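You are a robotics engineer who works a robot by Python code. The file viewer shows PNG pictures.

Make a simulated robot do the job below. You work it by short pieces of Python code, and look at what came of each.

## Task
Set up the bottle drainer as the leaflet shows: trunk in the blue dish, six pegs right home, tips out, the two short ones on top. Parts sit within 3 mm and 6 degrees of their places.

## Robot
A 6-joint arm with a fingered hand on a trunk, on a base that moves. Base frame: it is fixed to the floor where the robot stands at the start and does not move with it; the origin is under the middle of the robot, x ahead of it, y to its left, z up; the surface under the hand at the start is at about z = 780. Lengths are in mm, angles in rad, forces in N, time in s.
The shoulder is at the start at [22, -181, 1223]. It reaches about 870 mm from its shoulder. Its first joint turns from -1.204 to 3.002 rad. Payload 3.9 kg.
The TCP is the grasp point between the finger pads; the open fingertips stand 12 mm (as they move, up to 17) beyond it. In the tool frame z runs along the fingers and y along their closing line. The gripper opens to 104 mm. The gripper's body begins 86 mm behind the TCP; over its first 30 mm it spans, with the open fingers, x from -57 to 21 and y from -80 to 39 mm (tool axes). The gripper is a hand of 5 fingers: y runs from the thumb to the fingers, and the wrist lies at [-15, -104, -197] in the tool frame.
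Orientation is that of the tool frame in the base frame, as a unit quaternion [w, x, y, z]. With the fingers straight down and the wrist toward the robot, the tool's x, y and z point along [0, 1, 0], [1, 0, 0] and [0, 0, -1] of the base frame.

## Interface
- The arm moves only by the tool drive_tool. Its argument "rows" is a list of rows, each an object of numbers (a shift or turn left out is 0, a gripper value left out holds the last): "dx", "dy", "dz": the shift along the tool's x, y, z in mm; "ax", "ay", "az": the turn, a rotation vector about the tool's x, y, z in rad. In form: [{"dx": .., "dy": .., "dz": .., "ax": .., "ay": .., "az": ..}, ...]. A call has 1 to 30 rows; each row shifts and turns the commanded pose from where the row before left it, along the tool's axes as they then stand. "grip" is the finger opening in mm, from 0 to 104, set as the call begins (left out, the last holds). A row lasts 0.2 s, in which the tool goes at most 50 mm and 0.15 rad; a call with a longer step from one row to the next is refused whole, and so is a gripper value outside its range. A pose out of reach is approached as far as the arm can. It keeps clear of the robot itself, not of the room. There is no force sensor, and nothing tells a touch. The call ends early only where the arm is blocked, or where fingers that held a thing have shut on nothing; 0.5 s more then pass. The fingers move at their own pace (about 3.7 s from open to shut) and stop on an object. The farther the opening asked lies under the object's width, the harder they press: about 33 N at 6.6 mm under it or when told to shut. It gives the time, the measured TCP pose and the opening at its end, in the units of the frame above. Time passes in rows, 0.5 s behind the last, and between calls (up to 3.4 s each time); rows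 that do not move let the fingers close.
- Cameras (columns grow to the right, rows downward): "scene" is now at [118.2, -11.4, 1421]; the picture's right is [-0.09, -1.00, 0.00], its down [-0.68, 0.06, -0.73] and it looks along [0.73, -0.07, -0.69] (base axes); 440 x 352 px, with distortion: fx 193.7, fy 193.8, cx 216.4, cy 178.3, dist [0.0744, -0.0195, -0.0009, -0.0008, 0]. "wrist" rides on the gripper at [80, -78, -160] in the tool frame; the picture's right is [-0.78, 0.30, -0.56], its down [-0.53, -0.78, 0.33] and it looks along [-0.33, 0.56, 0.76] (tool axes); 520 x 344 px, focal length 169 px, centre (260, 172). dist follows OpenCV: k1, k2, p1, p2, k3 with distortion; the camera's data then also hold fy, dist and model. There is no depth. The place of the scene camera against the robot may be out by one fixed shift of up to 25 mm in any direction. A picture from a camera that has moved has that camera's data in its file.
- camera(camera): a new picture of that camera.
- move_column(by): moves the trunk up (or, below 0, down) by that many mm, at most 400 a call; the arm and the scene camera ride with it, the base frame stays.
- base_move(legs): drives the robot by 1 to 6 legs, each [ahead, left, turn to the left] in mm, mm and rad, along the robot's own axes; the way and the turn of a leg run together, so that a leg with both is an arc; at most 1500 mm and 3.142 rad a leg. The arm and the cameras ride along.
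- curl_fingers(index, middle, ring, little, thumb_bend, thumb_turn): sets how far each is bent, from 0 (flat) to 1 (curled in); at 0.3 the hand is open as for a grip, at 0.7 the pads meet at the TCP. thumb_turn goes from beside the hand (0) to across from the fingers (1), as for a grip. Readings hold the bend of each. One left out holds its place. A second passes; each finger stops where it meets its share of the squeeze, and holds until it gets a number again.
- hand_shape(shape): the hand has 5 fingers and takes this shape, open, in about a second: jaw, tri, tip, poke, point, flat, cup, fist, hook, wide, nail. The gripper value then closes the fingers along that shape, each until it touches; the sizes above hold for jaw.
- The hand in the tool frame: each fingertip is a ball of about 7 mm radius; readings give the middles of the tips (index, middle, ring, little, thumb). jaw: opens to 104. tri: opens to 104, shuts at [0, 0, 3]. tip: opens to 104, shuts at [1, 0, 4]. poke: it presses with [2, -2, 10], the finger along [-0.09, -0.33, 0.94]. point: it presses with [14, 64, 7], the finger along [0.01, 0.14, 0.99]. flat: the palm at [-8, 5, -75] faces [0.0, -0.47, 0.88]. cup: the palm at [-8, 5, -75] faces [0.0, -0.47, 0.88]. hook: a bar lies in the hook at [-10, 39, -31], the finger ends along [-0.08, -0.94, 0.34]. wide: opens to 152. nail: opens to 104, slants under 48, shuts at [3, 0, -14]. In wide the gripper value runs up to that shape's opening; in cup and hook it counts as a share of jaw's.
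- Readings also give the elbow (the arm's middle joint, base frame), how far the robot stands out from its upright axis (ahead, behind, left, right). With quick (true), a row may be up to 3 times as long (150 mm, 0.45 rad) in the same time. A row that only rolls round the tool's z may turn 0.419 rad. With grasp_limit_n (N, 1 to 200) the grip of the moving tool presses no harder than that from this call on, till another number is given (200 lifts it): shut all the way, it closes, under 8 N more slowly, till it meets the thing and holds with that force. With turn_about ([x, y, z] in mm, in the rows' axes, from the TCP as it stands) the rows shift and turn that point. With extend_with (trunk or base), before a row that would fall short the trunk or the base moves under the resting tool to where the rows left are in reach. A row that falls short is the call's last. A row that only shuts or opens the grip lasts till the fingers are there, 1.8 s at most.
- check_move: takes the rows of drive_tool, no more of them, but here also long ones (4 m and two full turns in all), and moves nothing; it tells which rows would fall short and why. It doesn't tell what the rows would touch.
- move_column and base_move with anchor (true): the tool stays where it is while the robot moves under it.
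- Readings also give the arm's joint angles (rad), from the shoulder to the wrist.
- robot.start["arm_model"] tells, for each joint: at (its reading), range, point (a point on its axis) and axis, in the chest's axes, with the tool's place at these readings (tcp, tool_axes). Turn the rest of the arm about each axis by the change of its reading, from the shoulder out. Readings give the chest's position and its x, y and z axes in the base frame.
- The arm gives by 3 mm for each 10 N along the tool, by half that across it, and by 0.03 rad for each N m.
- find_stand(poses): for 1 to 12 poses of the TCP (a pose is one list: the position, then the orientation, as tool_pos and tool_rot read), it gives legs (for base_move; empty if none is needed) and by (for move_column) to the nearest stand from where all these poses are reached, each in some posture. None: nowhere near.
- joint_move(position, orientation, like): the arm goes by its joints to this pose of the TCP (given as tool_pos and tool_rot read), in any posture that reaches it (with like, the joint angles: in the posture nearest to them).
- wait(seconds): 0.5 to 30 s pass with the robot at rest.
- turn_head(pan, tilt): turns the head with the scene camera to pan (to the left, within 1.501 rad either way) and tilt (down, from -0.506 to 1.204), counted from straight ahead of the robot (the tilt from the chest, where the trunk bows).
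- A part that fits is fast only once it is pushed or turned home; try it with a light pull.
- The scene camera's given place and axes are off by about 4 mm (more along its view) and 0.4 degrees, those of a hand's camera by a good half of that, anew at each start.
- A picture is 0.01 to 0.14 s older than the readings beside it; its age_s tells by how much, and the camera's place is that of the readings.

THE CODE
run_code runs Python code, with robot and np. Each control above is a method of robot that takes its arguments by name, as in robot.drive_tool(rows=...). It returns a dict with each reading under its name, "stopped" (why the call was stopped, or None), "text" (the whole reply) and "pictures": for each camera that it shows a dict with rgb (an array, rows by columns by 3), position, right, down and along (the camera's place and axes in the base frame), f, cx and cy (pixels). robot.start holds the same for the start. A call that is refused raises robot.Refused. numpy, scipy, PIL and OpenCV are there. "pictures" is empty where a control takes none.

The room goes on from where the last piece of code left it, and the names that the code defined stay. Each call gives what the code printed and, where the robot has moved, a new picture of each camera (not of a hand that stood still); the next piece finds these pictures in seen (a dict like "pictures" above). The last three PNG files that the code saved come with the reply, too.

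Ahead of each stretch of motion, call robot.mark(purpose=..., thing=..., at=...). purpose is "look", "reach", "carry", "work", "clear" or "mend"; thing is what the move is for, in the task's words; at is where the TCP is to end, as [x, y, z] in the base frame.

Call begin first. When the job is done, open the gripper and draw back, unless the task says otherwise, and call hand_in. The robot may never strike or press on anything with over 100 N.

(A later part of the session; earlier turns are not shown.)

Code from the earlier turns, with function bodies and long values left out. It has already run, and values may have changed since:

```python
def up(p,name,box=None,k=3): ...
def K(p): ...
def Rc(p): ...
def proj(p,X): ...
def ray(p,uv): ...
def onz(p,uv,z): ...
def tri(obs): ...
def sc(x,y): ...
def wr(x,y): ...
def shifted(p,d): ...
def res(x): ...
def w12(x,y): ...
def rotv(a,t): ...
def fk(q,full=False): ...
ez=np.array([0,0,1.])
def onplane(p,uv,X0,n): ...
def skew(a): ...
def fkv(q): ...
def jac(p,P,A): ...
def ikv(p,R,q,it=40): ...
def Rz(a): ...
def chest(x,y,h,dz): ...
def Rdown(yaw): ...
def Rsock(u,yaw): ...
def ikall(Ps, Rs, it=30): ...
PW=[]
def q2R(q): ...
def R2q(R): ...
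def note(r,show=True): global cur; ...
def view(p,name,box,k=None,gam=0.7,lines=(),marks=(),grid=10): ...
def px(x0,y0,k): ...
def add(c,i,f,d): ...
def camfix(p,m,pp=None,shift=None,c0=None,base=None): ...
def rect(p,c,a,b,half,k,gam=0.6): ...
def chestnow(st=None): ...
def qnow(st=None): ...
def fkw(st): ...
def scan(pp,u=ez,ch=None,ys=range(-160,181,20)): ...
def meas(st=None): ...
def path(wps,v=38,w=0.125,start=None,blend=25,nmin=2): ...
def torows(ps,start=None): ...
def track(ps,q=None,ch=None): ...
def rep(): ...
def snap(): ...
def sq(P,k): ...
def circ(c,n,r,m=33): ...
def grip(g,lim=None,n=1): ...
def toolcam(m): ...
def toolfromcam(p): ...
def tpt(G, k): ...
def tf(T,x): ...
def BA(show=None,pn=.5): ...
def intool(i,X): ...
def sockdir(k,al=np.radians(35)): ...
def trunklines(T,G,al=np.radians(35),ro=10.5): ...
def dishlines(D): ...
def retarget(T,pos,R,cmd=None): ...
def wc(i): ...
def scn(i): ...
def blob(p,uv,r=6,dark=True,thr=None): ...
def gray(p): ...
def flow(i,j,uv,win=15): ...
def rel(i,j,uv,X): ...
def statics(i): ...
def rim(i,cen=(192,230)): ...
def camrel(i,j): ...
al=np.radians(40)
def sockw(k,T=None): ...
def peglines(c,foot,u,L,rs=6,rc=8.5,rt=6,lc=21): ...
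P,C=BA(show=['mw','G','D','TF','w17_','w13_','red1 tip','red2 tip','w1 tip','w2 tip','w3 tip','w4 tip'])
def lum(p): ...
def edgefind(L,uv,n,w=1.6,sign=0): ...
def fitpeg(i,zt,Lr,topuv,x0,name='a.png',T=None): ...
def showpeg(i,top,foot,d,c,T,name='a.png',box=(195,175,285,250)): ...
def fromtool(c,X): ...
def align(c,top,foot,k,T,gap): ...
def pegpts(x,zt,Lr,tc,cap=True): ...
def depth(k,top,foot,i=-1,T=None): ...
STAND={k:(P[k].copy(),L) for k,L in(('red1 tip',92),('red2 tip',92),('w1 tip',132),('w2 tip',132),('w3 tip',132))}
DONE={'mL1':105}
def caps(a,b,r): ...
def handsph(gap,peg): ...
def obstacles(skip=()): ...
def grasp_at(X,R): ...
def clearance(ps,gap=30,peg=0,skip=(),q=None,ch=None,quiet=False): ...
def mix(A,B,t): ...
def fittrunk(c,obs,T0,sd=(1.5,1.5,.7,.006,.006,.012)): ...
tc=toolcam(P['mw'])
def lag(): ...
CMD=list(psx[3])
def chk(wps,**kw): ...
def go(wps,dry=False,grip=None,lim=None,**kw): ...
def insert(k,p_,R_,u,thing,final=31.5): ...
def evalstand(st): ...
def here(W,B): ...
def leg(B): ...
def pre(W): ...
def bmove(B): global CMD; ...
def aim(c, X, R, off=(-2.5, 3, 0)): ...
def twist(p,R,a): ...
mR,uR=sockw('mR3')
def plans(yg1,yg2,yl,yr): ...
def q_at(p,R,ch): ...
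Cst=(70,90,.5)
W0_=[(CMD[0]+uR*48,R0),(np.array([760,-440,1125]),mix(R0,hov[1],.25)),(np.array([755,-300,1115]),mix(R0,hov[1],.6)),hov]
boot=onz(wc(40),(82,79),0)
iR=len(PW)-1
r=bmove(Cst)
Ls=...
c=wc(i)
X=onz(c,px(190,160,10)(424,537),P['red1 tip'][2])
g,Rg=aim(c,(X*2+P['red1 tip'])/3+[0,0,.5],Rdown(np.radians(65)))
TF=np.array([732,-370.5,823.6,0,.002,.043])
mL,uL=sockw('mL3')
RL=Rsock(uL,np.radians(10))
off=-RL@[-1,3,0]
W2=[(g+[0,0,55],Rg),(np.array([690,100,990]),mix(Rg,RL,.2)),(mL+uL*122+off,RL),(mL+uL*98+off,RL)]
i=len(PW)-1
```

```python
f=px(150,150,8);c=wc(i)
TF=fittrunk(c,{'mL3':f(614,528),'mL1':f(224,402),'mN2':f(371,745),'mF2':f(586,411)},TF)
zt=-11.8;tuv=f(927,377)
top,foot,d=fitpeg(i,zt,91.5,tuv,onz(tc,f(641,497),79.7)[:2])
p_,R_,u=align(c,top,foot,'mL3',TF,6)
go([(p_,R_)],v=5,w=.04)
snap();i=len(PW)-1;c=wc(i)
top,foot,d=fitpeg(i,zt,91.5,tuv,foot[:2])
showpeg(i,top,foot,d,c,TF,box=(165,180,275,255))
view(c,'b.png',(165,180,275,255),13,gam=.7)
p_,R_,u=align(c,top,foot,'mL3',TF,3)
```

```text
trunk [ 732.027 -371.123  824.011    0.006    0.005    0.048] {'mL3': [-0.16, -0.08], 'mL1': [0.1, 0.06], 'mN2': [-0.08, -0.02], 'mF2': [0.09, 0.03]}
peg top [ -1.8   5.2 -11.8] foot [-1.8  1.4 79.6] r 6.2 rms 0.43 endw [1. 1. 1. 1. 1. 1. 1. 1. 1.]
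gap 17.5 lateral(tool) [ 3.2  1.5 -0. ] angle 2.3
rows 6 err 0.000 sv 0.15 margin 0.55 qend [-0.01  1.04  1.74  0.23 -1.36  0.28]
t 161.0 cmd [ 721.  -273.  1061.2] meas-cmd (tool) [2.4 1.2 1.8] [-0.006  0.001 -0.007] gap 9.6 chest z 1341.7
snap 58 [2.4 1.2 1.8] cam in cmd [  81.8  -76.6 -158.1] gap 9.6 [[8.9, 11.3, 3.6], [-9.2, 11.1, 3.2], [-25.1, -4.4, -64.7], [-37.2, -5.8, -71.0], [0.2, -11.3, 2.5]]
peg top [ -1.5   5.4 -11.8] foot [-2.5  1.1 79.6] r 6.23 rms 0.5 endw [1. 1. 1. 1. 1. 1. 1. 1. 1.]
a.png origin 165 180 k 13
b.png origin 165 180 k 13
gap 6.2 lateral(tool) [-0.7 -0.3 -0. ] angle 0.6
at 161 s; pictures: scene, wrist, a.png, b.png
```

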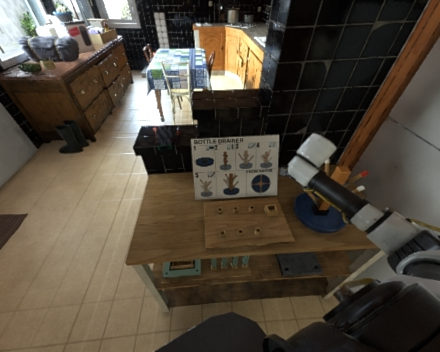

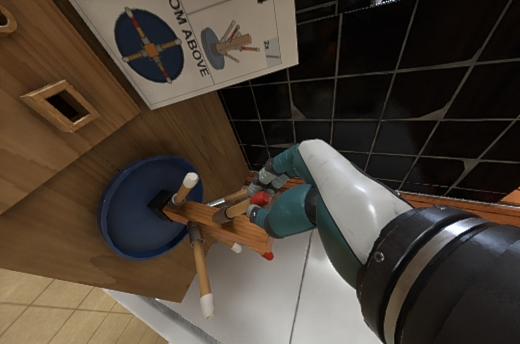

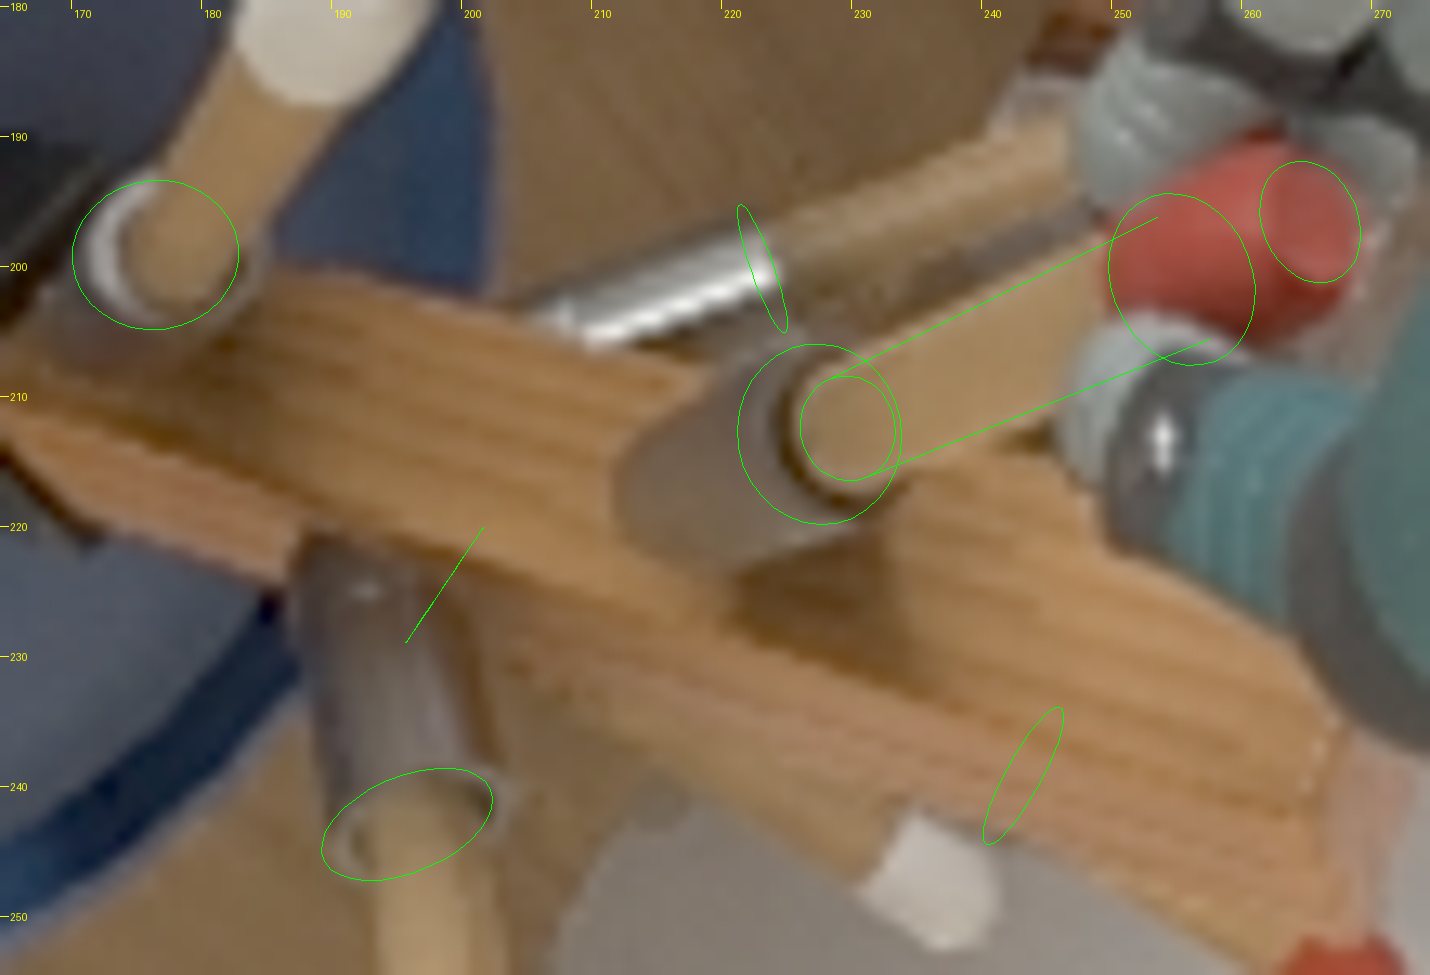

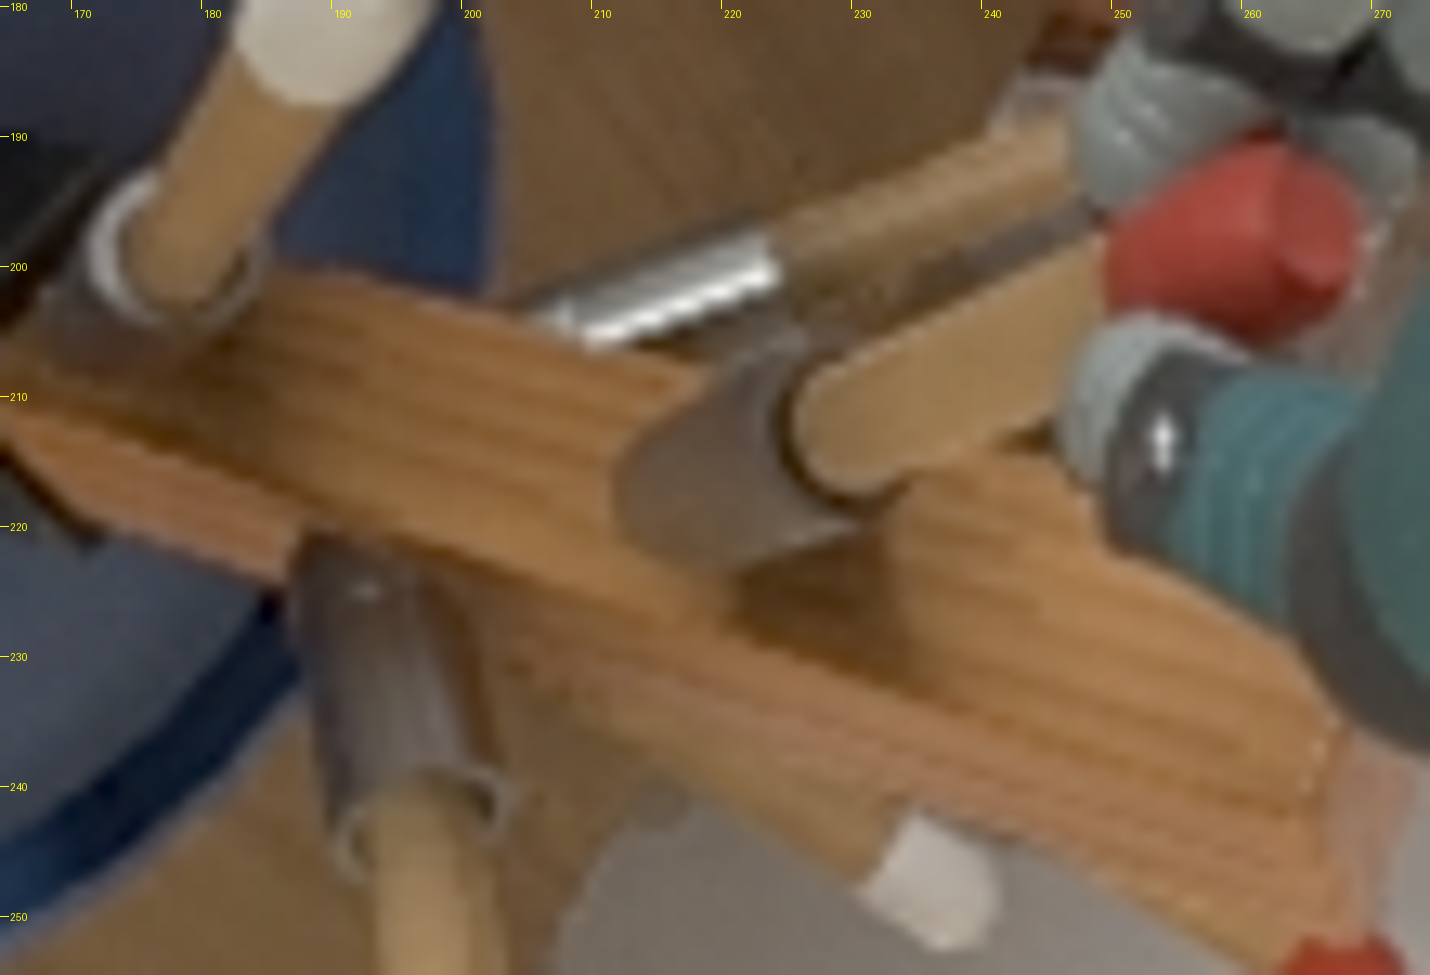

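```python
f=px(165,180,13)
TF=fittrunk(c,{'mL3':f(837,434),'mL1':f(172,254),'mN2':f(422,824),'mF2':f(773,268)},TF)
p_,R_,u=align(c,top,foot,'mL3',TF,3.5)
print(track(path([(p_,R_),(p_-u*35,R_)],v=12))[-1].round(2))
robot.mark(purpose='work',thing='short peg',at=(p_-u*32).tolist())
l0=lag();go([(p_,R_),(p_-u*7.5,R_)],v=3,blend=.3);print(lag()-l0)
if lag()-l0<1.6: go([(p_-u*35.5,R_)],v=7)
else: print('RESISTS')
snap();depth('mL3',top,foot);print('lag',lag()-l0);i=len(PW)-1
showpeg(i,top,foot,d,wc(i),TF,box=(165,180,275,255))
```

```text
trunk [ 733.101 -372.104  824.581    0.01     0.006    0.047] {'mL3': [-0.07, -0.03], 'mL1': [-0.06, 0.03], 'mN2': [0.02, -0.09], 'mF2': [-0.04, 0.08]}
gap 6.7 lateral(tool) [ 1.2 -1.2 -0.1] angle 0.8
[-0.1   1.09  1.67  0.26 -1.22  0.35  0.    0.14  0.79]
rows 7 err 0.000 sv 0.14 margin 0.65 qend [-0.04  1.08  1.72  0.26 -1.31  0.32]
t 163.4 cmd [ 722.7 -281.5 1054.3] meas-cmd (tool) [2.8 2.6 0.3] [-0.004  0.002 -0.007] gap 9.6 chest z 1341.7
1.5600388930850309
rows 7 err 0.000 sv 0.14 margin 0.71 qend [-0.1   1.09  1.67  0.26 -1.21  0.35]
t 165.2 cmd [ 723.4 -299.2 1032.7] meas-cmd (tool) [ 2.4  3.6 -3. ] [-0.006 -0.001 -0.004] gap 9.5 chest z 1343.6
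snap 59 [ 2.4  3.6 -3. ] cam in cmd [  82.5  -76.4 -160.5] gap 9.5 [[8.5, 10.6, 3.9], [-8.8, 9.2, 3.1], [-25.1, -4.4, -64.7], [-37.2, -5.8, -71.0], [-0.2, -11.8, 2.1]]
depth cmd 31.0 meas 27.8 cam 29.4
lag 4.8005964051940175
a.png origin 165 180 k 13
at 165 s; pictures: scene, wrist, a.png
```

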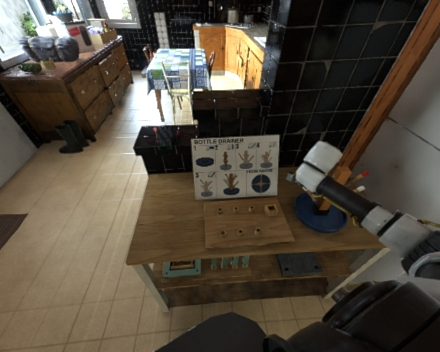

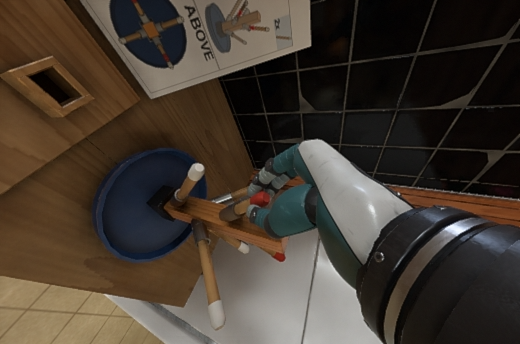

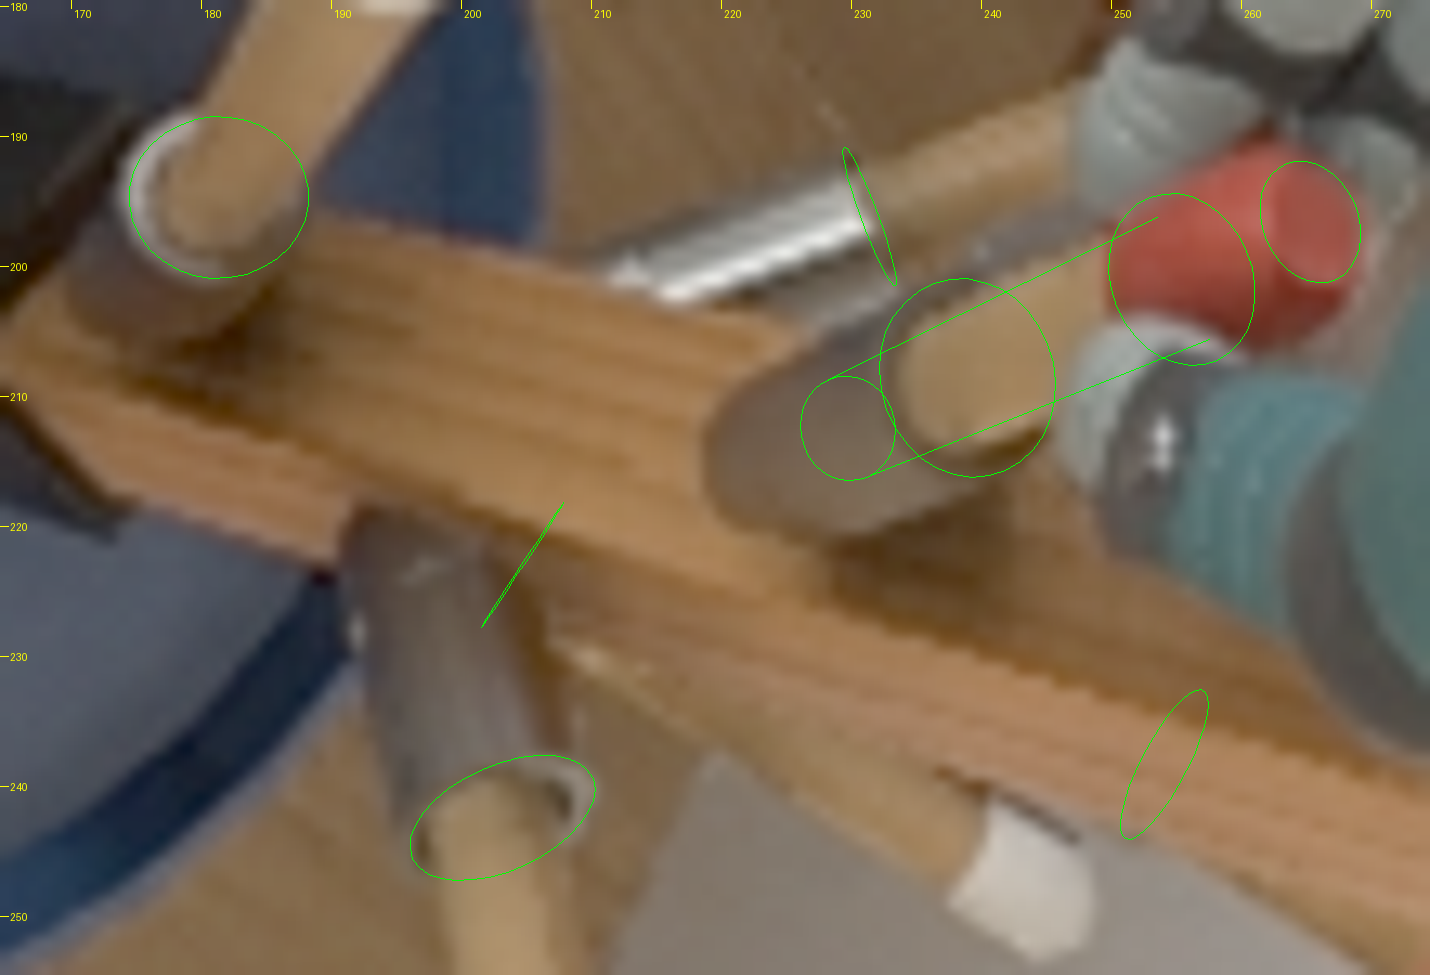

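```python
DONE['mL3']=65;R0=CMD[1]
W=[(CMD[0]+u*50,R0),(np.array([625,-110,1075.]),mix(R0,Rdown(-.25),.5))]
tr=clearance(path(W,v=34,blend=15),50);assert chk(W,v=34,blend=15)
robot.mark(purpose='clear',thing='short peg',at=W[-1][0].tolist())
go([(CMD[0]+u*2.5,CMD[1])],v=8,nmin=1)
grip(36)
snap()
go(W,v=34,blend=15,grip=70)
snap();i=len(PW)-1;c=wc(i)
TF=np.array([732,-371.2,823.8,0.004,.003,.046])
uv=proj(c,tf(TF,[0,0,110]))[0];box=(uv[0]-85,max(uv[1]-85,0),uv[0]+85,min(uv[1]+85,344))
view(c,'a.png',box,7,gam=.6)
view(c,'b.png',box,7,gam=.6,lines=sum([peglines(c,*sockw(k),DONE[k],7,8.5,5.5,21) for k in DONE],[])+trunklines(TF,P['G'],al)[:1]+dishlines(P['D'])[:1])
c=scn(i);view(c,'c.png',(280,145,380,245),11,gam=.55,lines=sum([peglines(c,*sockw(k),DONE[k],7,8.5,5.5,21)[1:3] for k in DONE],[]))
```

```text
10 rows; err 0.000 sv 0.14 margin 0.15 maxdq 0.11 [('pegmL3', (8, 0)), ('mL3', (44, 0)), ('trunk', (45, 0)), ('pegmL1', (57, 0)), ('pegmN2', (80, 0))]
every row is in reach

rows 2 err 0.000 sv 0.15 margin 0.79 qend [-0.09  1.08  1.67  0.26 -1.22  0.35]
t 165.9 cmd [ 723.3 -297.6 1034.6] meas-cmd (tool) [ 2.5  3.3 -0.7] [-0.005  0.    -0.005] gap 9.2 chest z 1341.9
None [[8.4, 24.9, 3.4], [-9.3, 25.2, 4.2], [-24.9, -6.7, -56.9], [-36.1, -9.1, -63.1], [-0.3, -25.7, 3.4]]
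t 167.2 cmd [ 723.3 -297.6 1034.6] meas-cmd (tool) [3.2 3.  0.5] [-0.004  0.002 -0.005] gap 36.3 chest z 1341.9
snap 60 [3.2 3.  0.5] cam in cmd [  82.5  -76.1 -157.7] gap 36.3 [[8.4, 24.9, 3.4], [-9.3, 25.2, 4.2], [-24.9, -6.7, -56.9], [-36.1, -9.1, -63.1], [-0.3, -25.7, 3.4]]
rows 10 err 0.000 sv 0.14 margin 0.14 qend [ 0.16  0.6   2.14 -0.   -1.87  0.46]
t 169.5 cmd [ 625. -110. 1075.] meas-cmd (tool) [0.6 1.8 0.7] [ 0.     0.004 -0.003] gap 69.2 chest z 1342.4
snap 61 [0.6 1.8 0.7] cam in cmd [  81.5  -77.5 -159.8] gap 69.2 [[8.9, 42.4, 4.2], [-8.1, 42.7, 4.1], [-24.5, -6.3, -56.3], [-36.1, -9.2, -61.1], [0.0, -43.8, 3.2]]
a.png origin 196 128 k 7
b.png origin 196 128 k 7
c.png origin 280 145 k 11
at 170 s; pictures: scene, wrist, a.png, b.png, c.png
```

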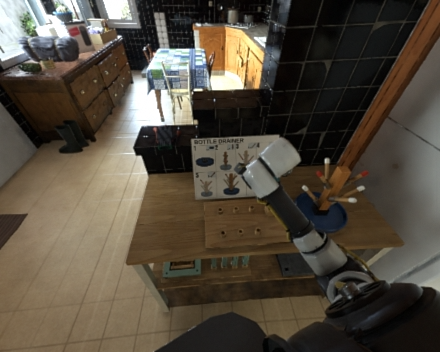

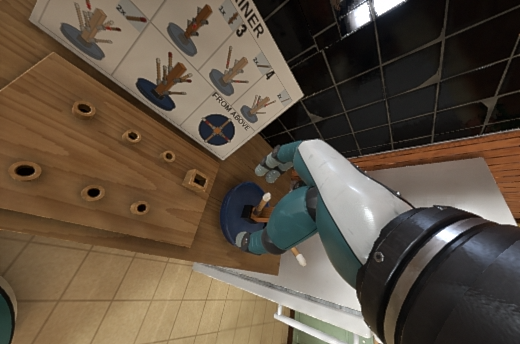

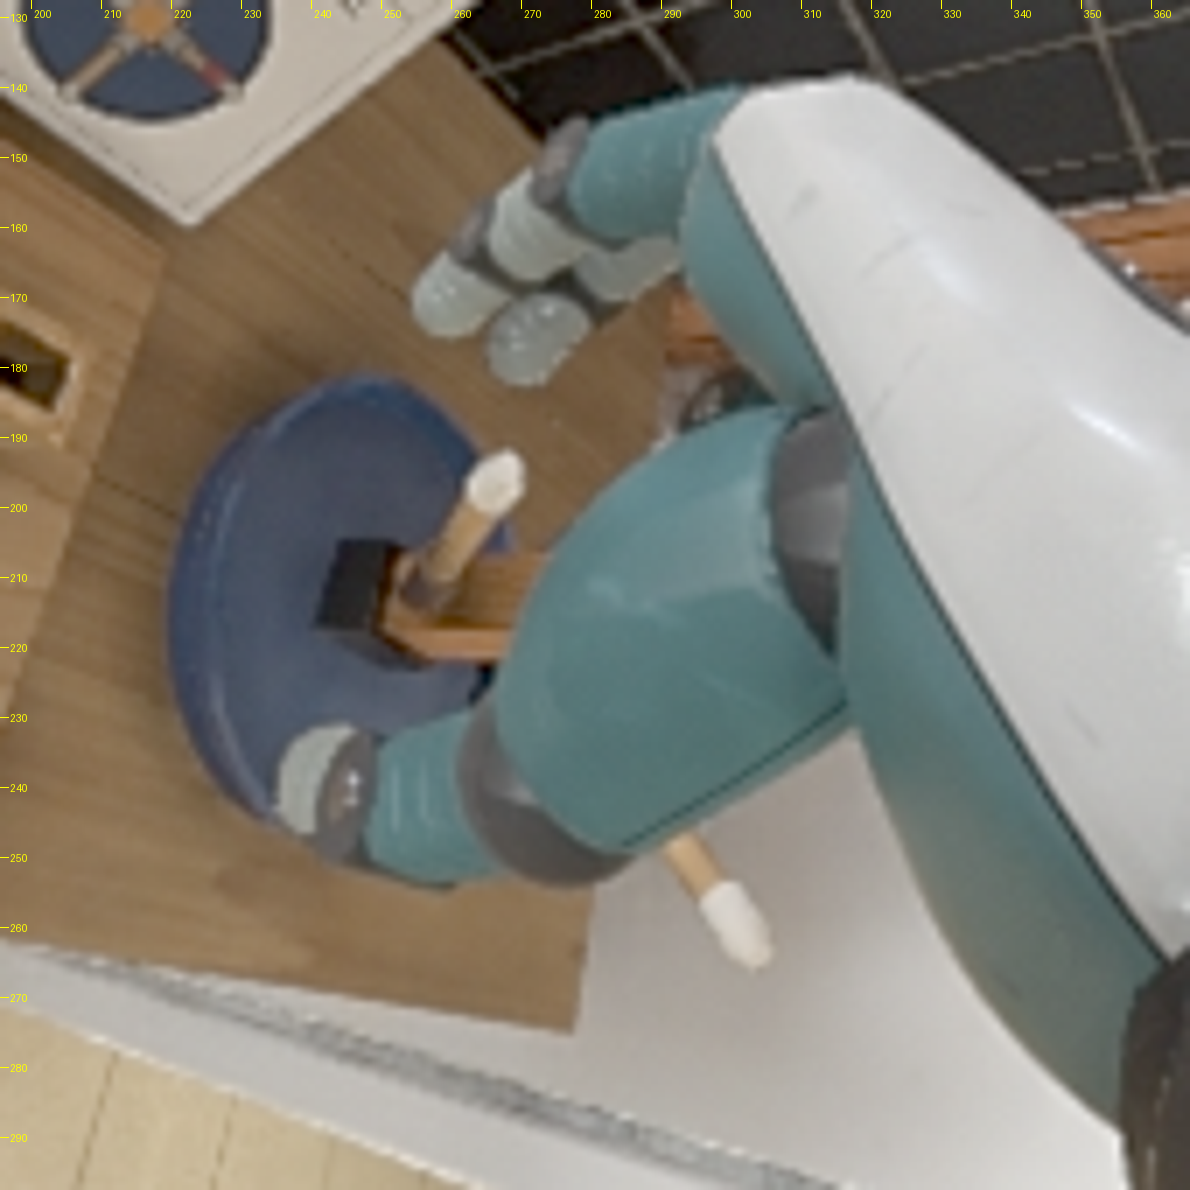

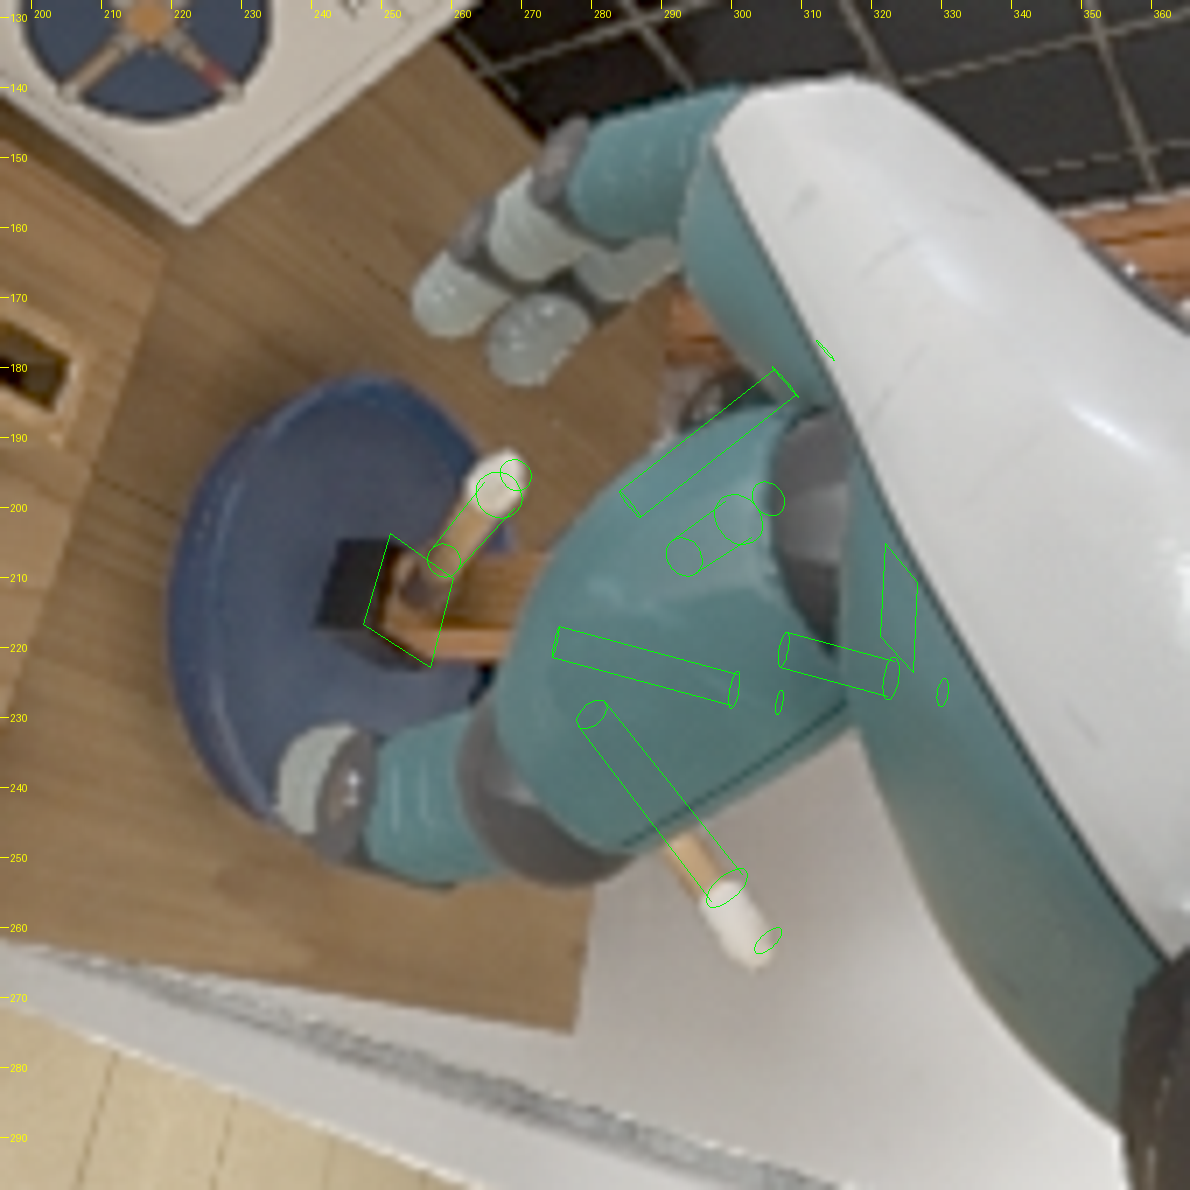

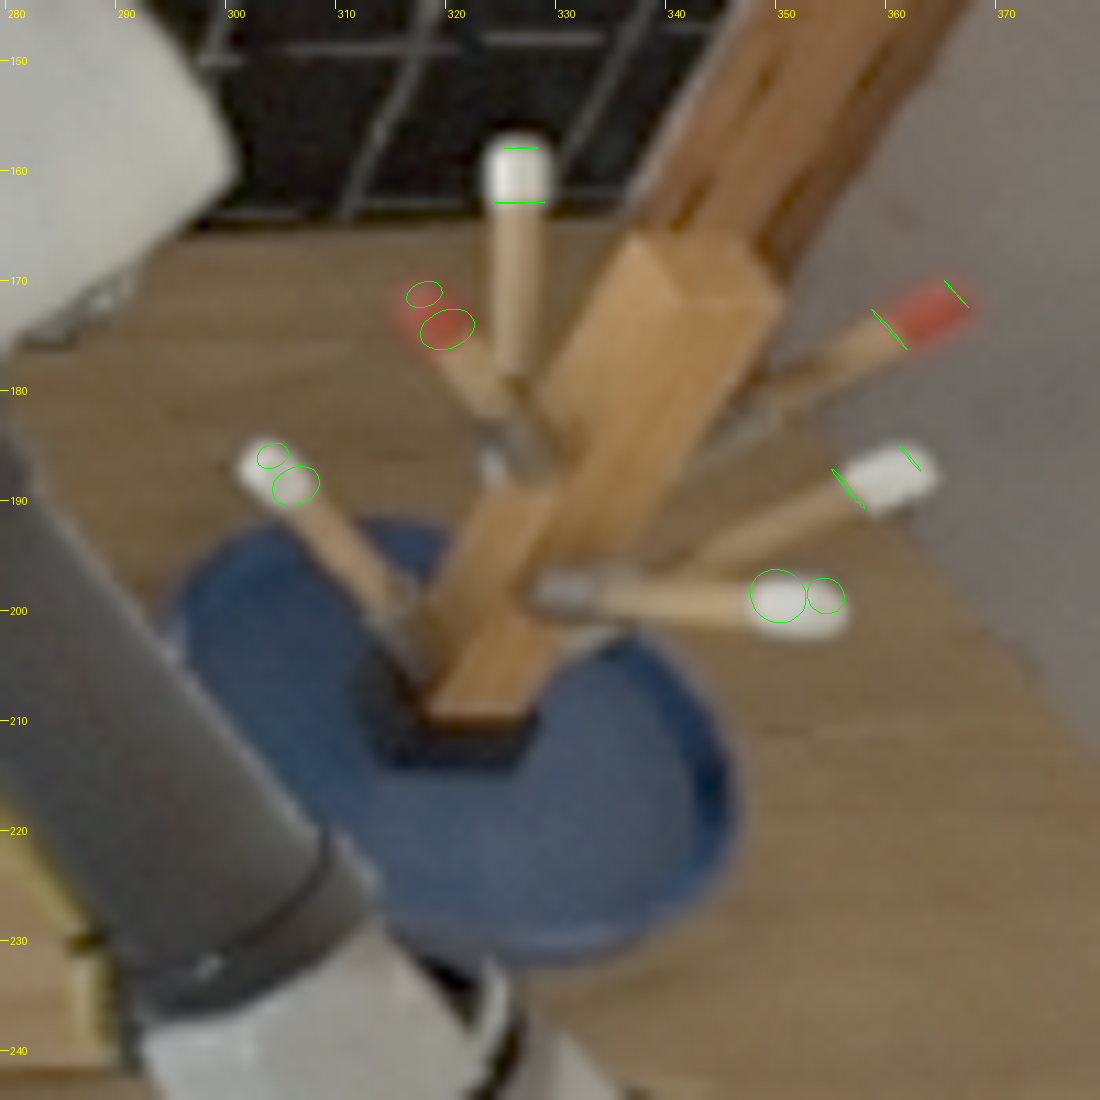

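```python
def redc(p,uv,r=16):
    im=p['rgb'].astype(float);x0,y0=int(uv[0])-r,int(uv[1])-r;w=im[y0:y0+2*r,x0:x0+2*r];k=(w[...,0]>1.7*w[...,1])&(w[...,2]>.6*w[...,1])&(w[...,0]>45);yy,xx=np.nonzero(k);return (xx.mean()+x0,yy.mean()+y0)
A={36:px(150,130,9),39:px(110,150,7),43:px(130,160,8),46:px(55,140,6),49:px(130,130,8),54:px(130,120,6),57:px(150,150,8),61:px(196,128,7)};fs=px(280,145,11)
CO={'mL1':{39:(170,584),43:(224,143),46:(719,116),49:(154,790),54:(149,654),57:(316,277),61:(496,483)},'mR1':{36:(856,397),39:(1005,143),43:(720,1058),46:(981,982),57:(678,780)},'mN2':{46:(160,770),54:(503,1172),61:(736,924)},'mF2':{46:(1247,352),49:(468,184),54:(423,130)},'mR3':{54:(818,476)},'mL3':{}}
SO={'mR3':(935,313),'mL3':(437,318),'mF2':(518,168),'mN2':(800,606)}
for k,v in CO.items():
    ob=[(wc(j),A[j](*a)) for j,a in v.items()]
    if k=='mL3':ob.append((wc(60),redc(PW[60],(259,199))))
    if k in SO:ob.append((scn(61),fs(*SO[k])))
    X,e=tri(ob);m,u=sockw(k);v_=X-(m-u*30);print(k,'cap centre out %.1f'%((X-m)@u),'angle %.1f'%np.degrees(np.arccos(v_@u/np.linalg.norm(v_))),'res',np.abs(e).max())
c=wc(60);view(c,'a.png',(150,150,300,335),7,gam=.6,lines=sum([peglines(c,*sockw(k),DONE[k],7,8.5,5.5,21) for k in DONE],[]))
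```

```text
mL1 cap centre out 94.3 angle 1.5 res 0.9
mR1 cap centre out 94.9 angle 0.8 res 1.3
mN2 cap centre out 95.4 angle 2.0 res 0.6
mF2 cap centre out 95.5 angle 0.2 res 0.9
mR3 cap centre out 56.7 angle 2.3 res 0.8
mL3 cap centre out 48.1 angle 3.1 res 0.7
a.png origin 150 150 k 7
at 170 s; pictures: a.png
```

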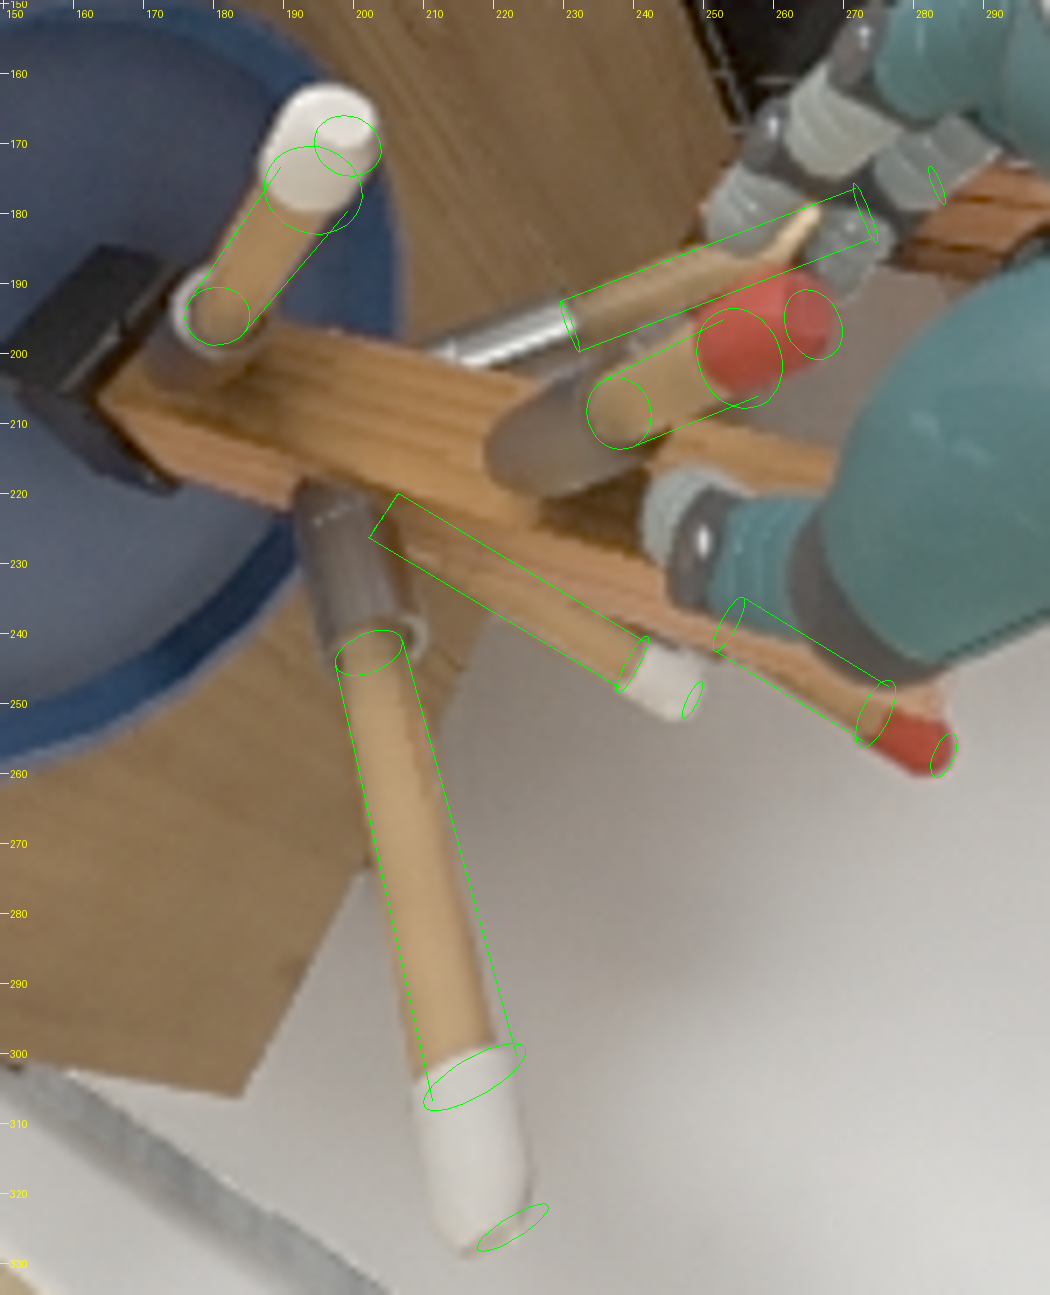

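Request:
hand_in()

```text
Handed in.
```

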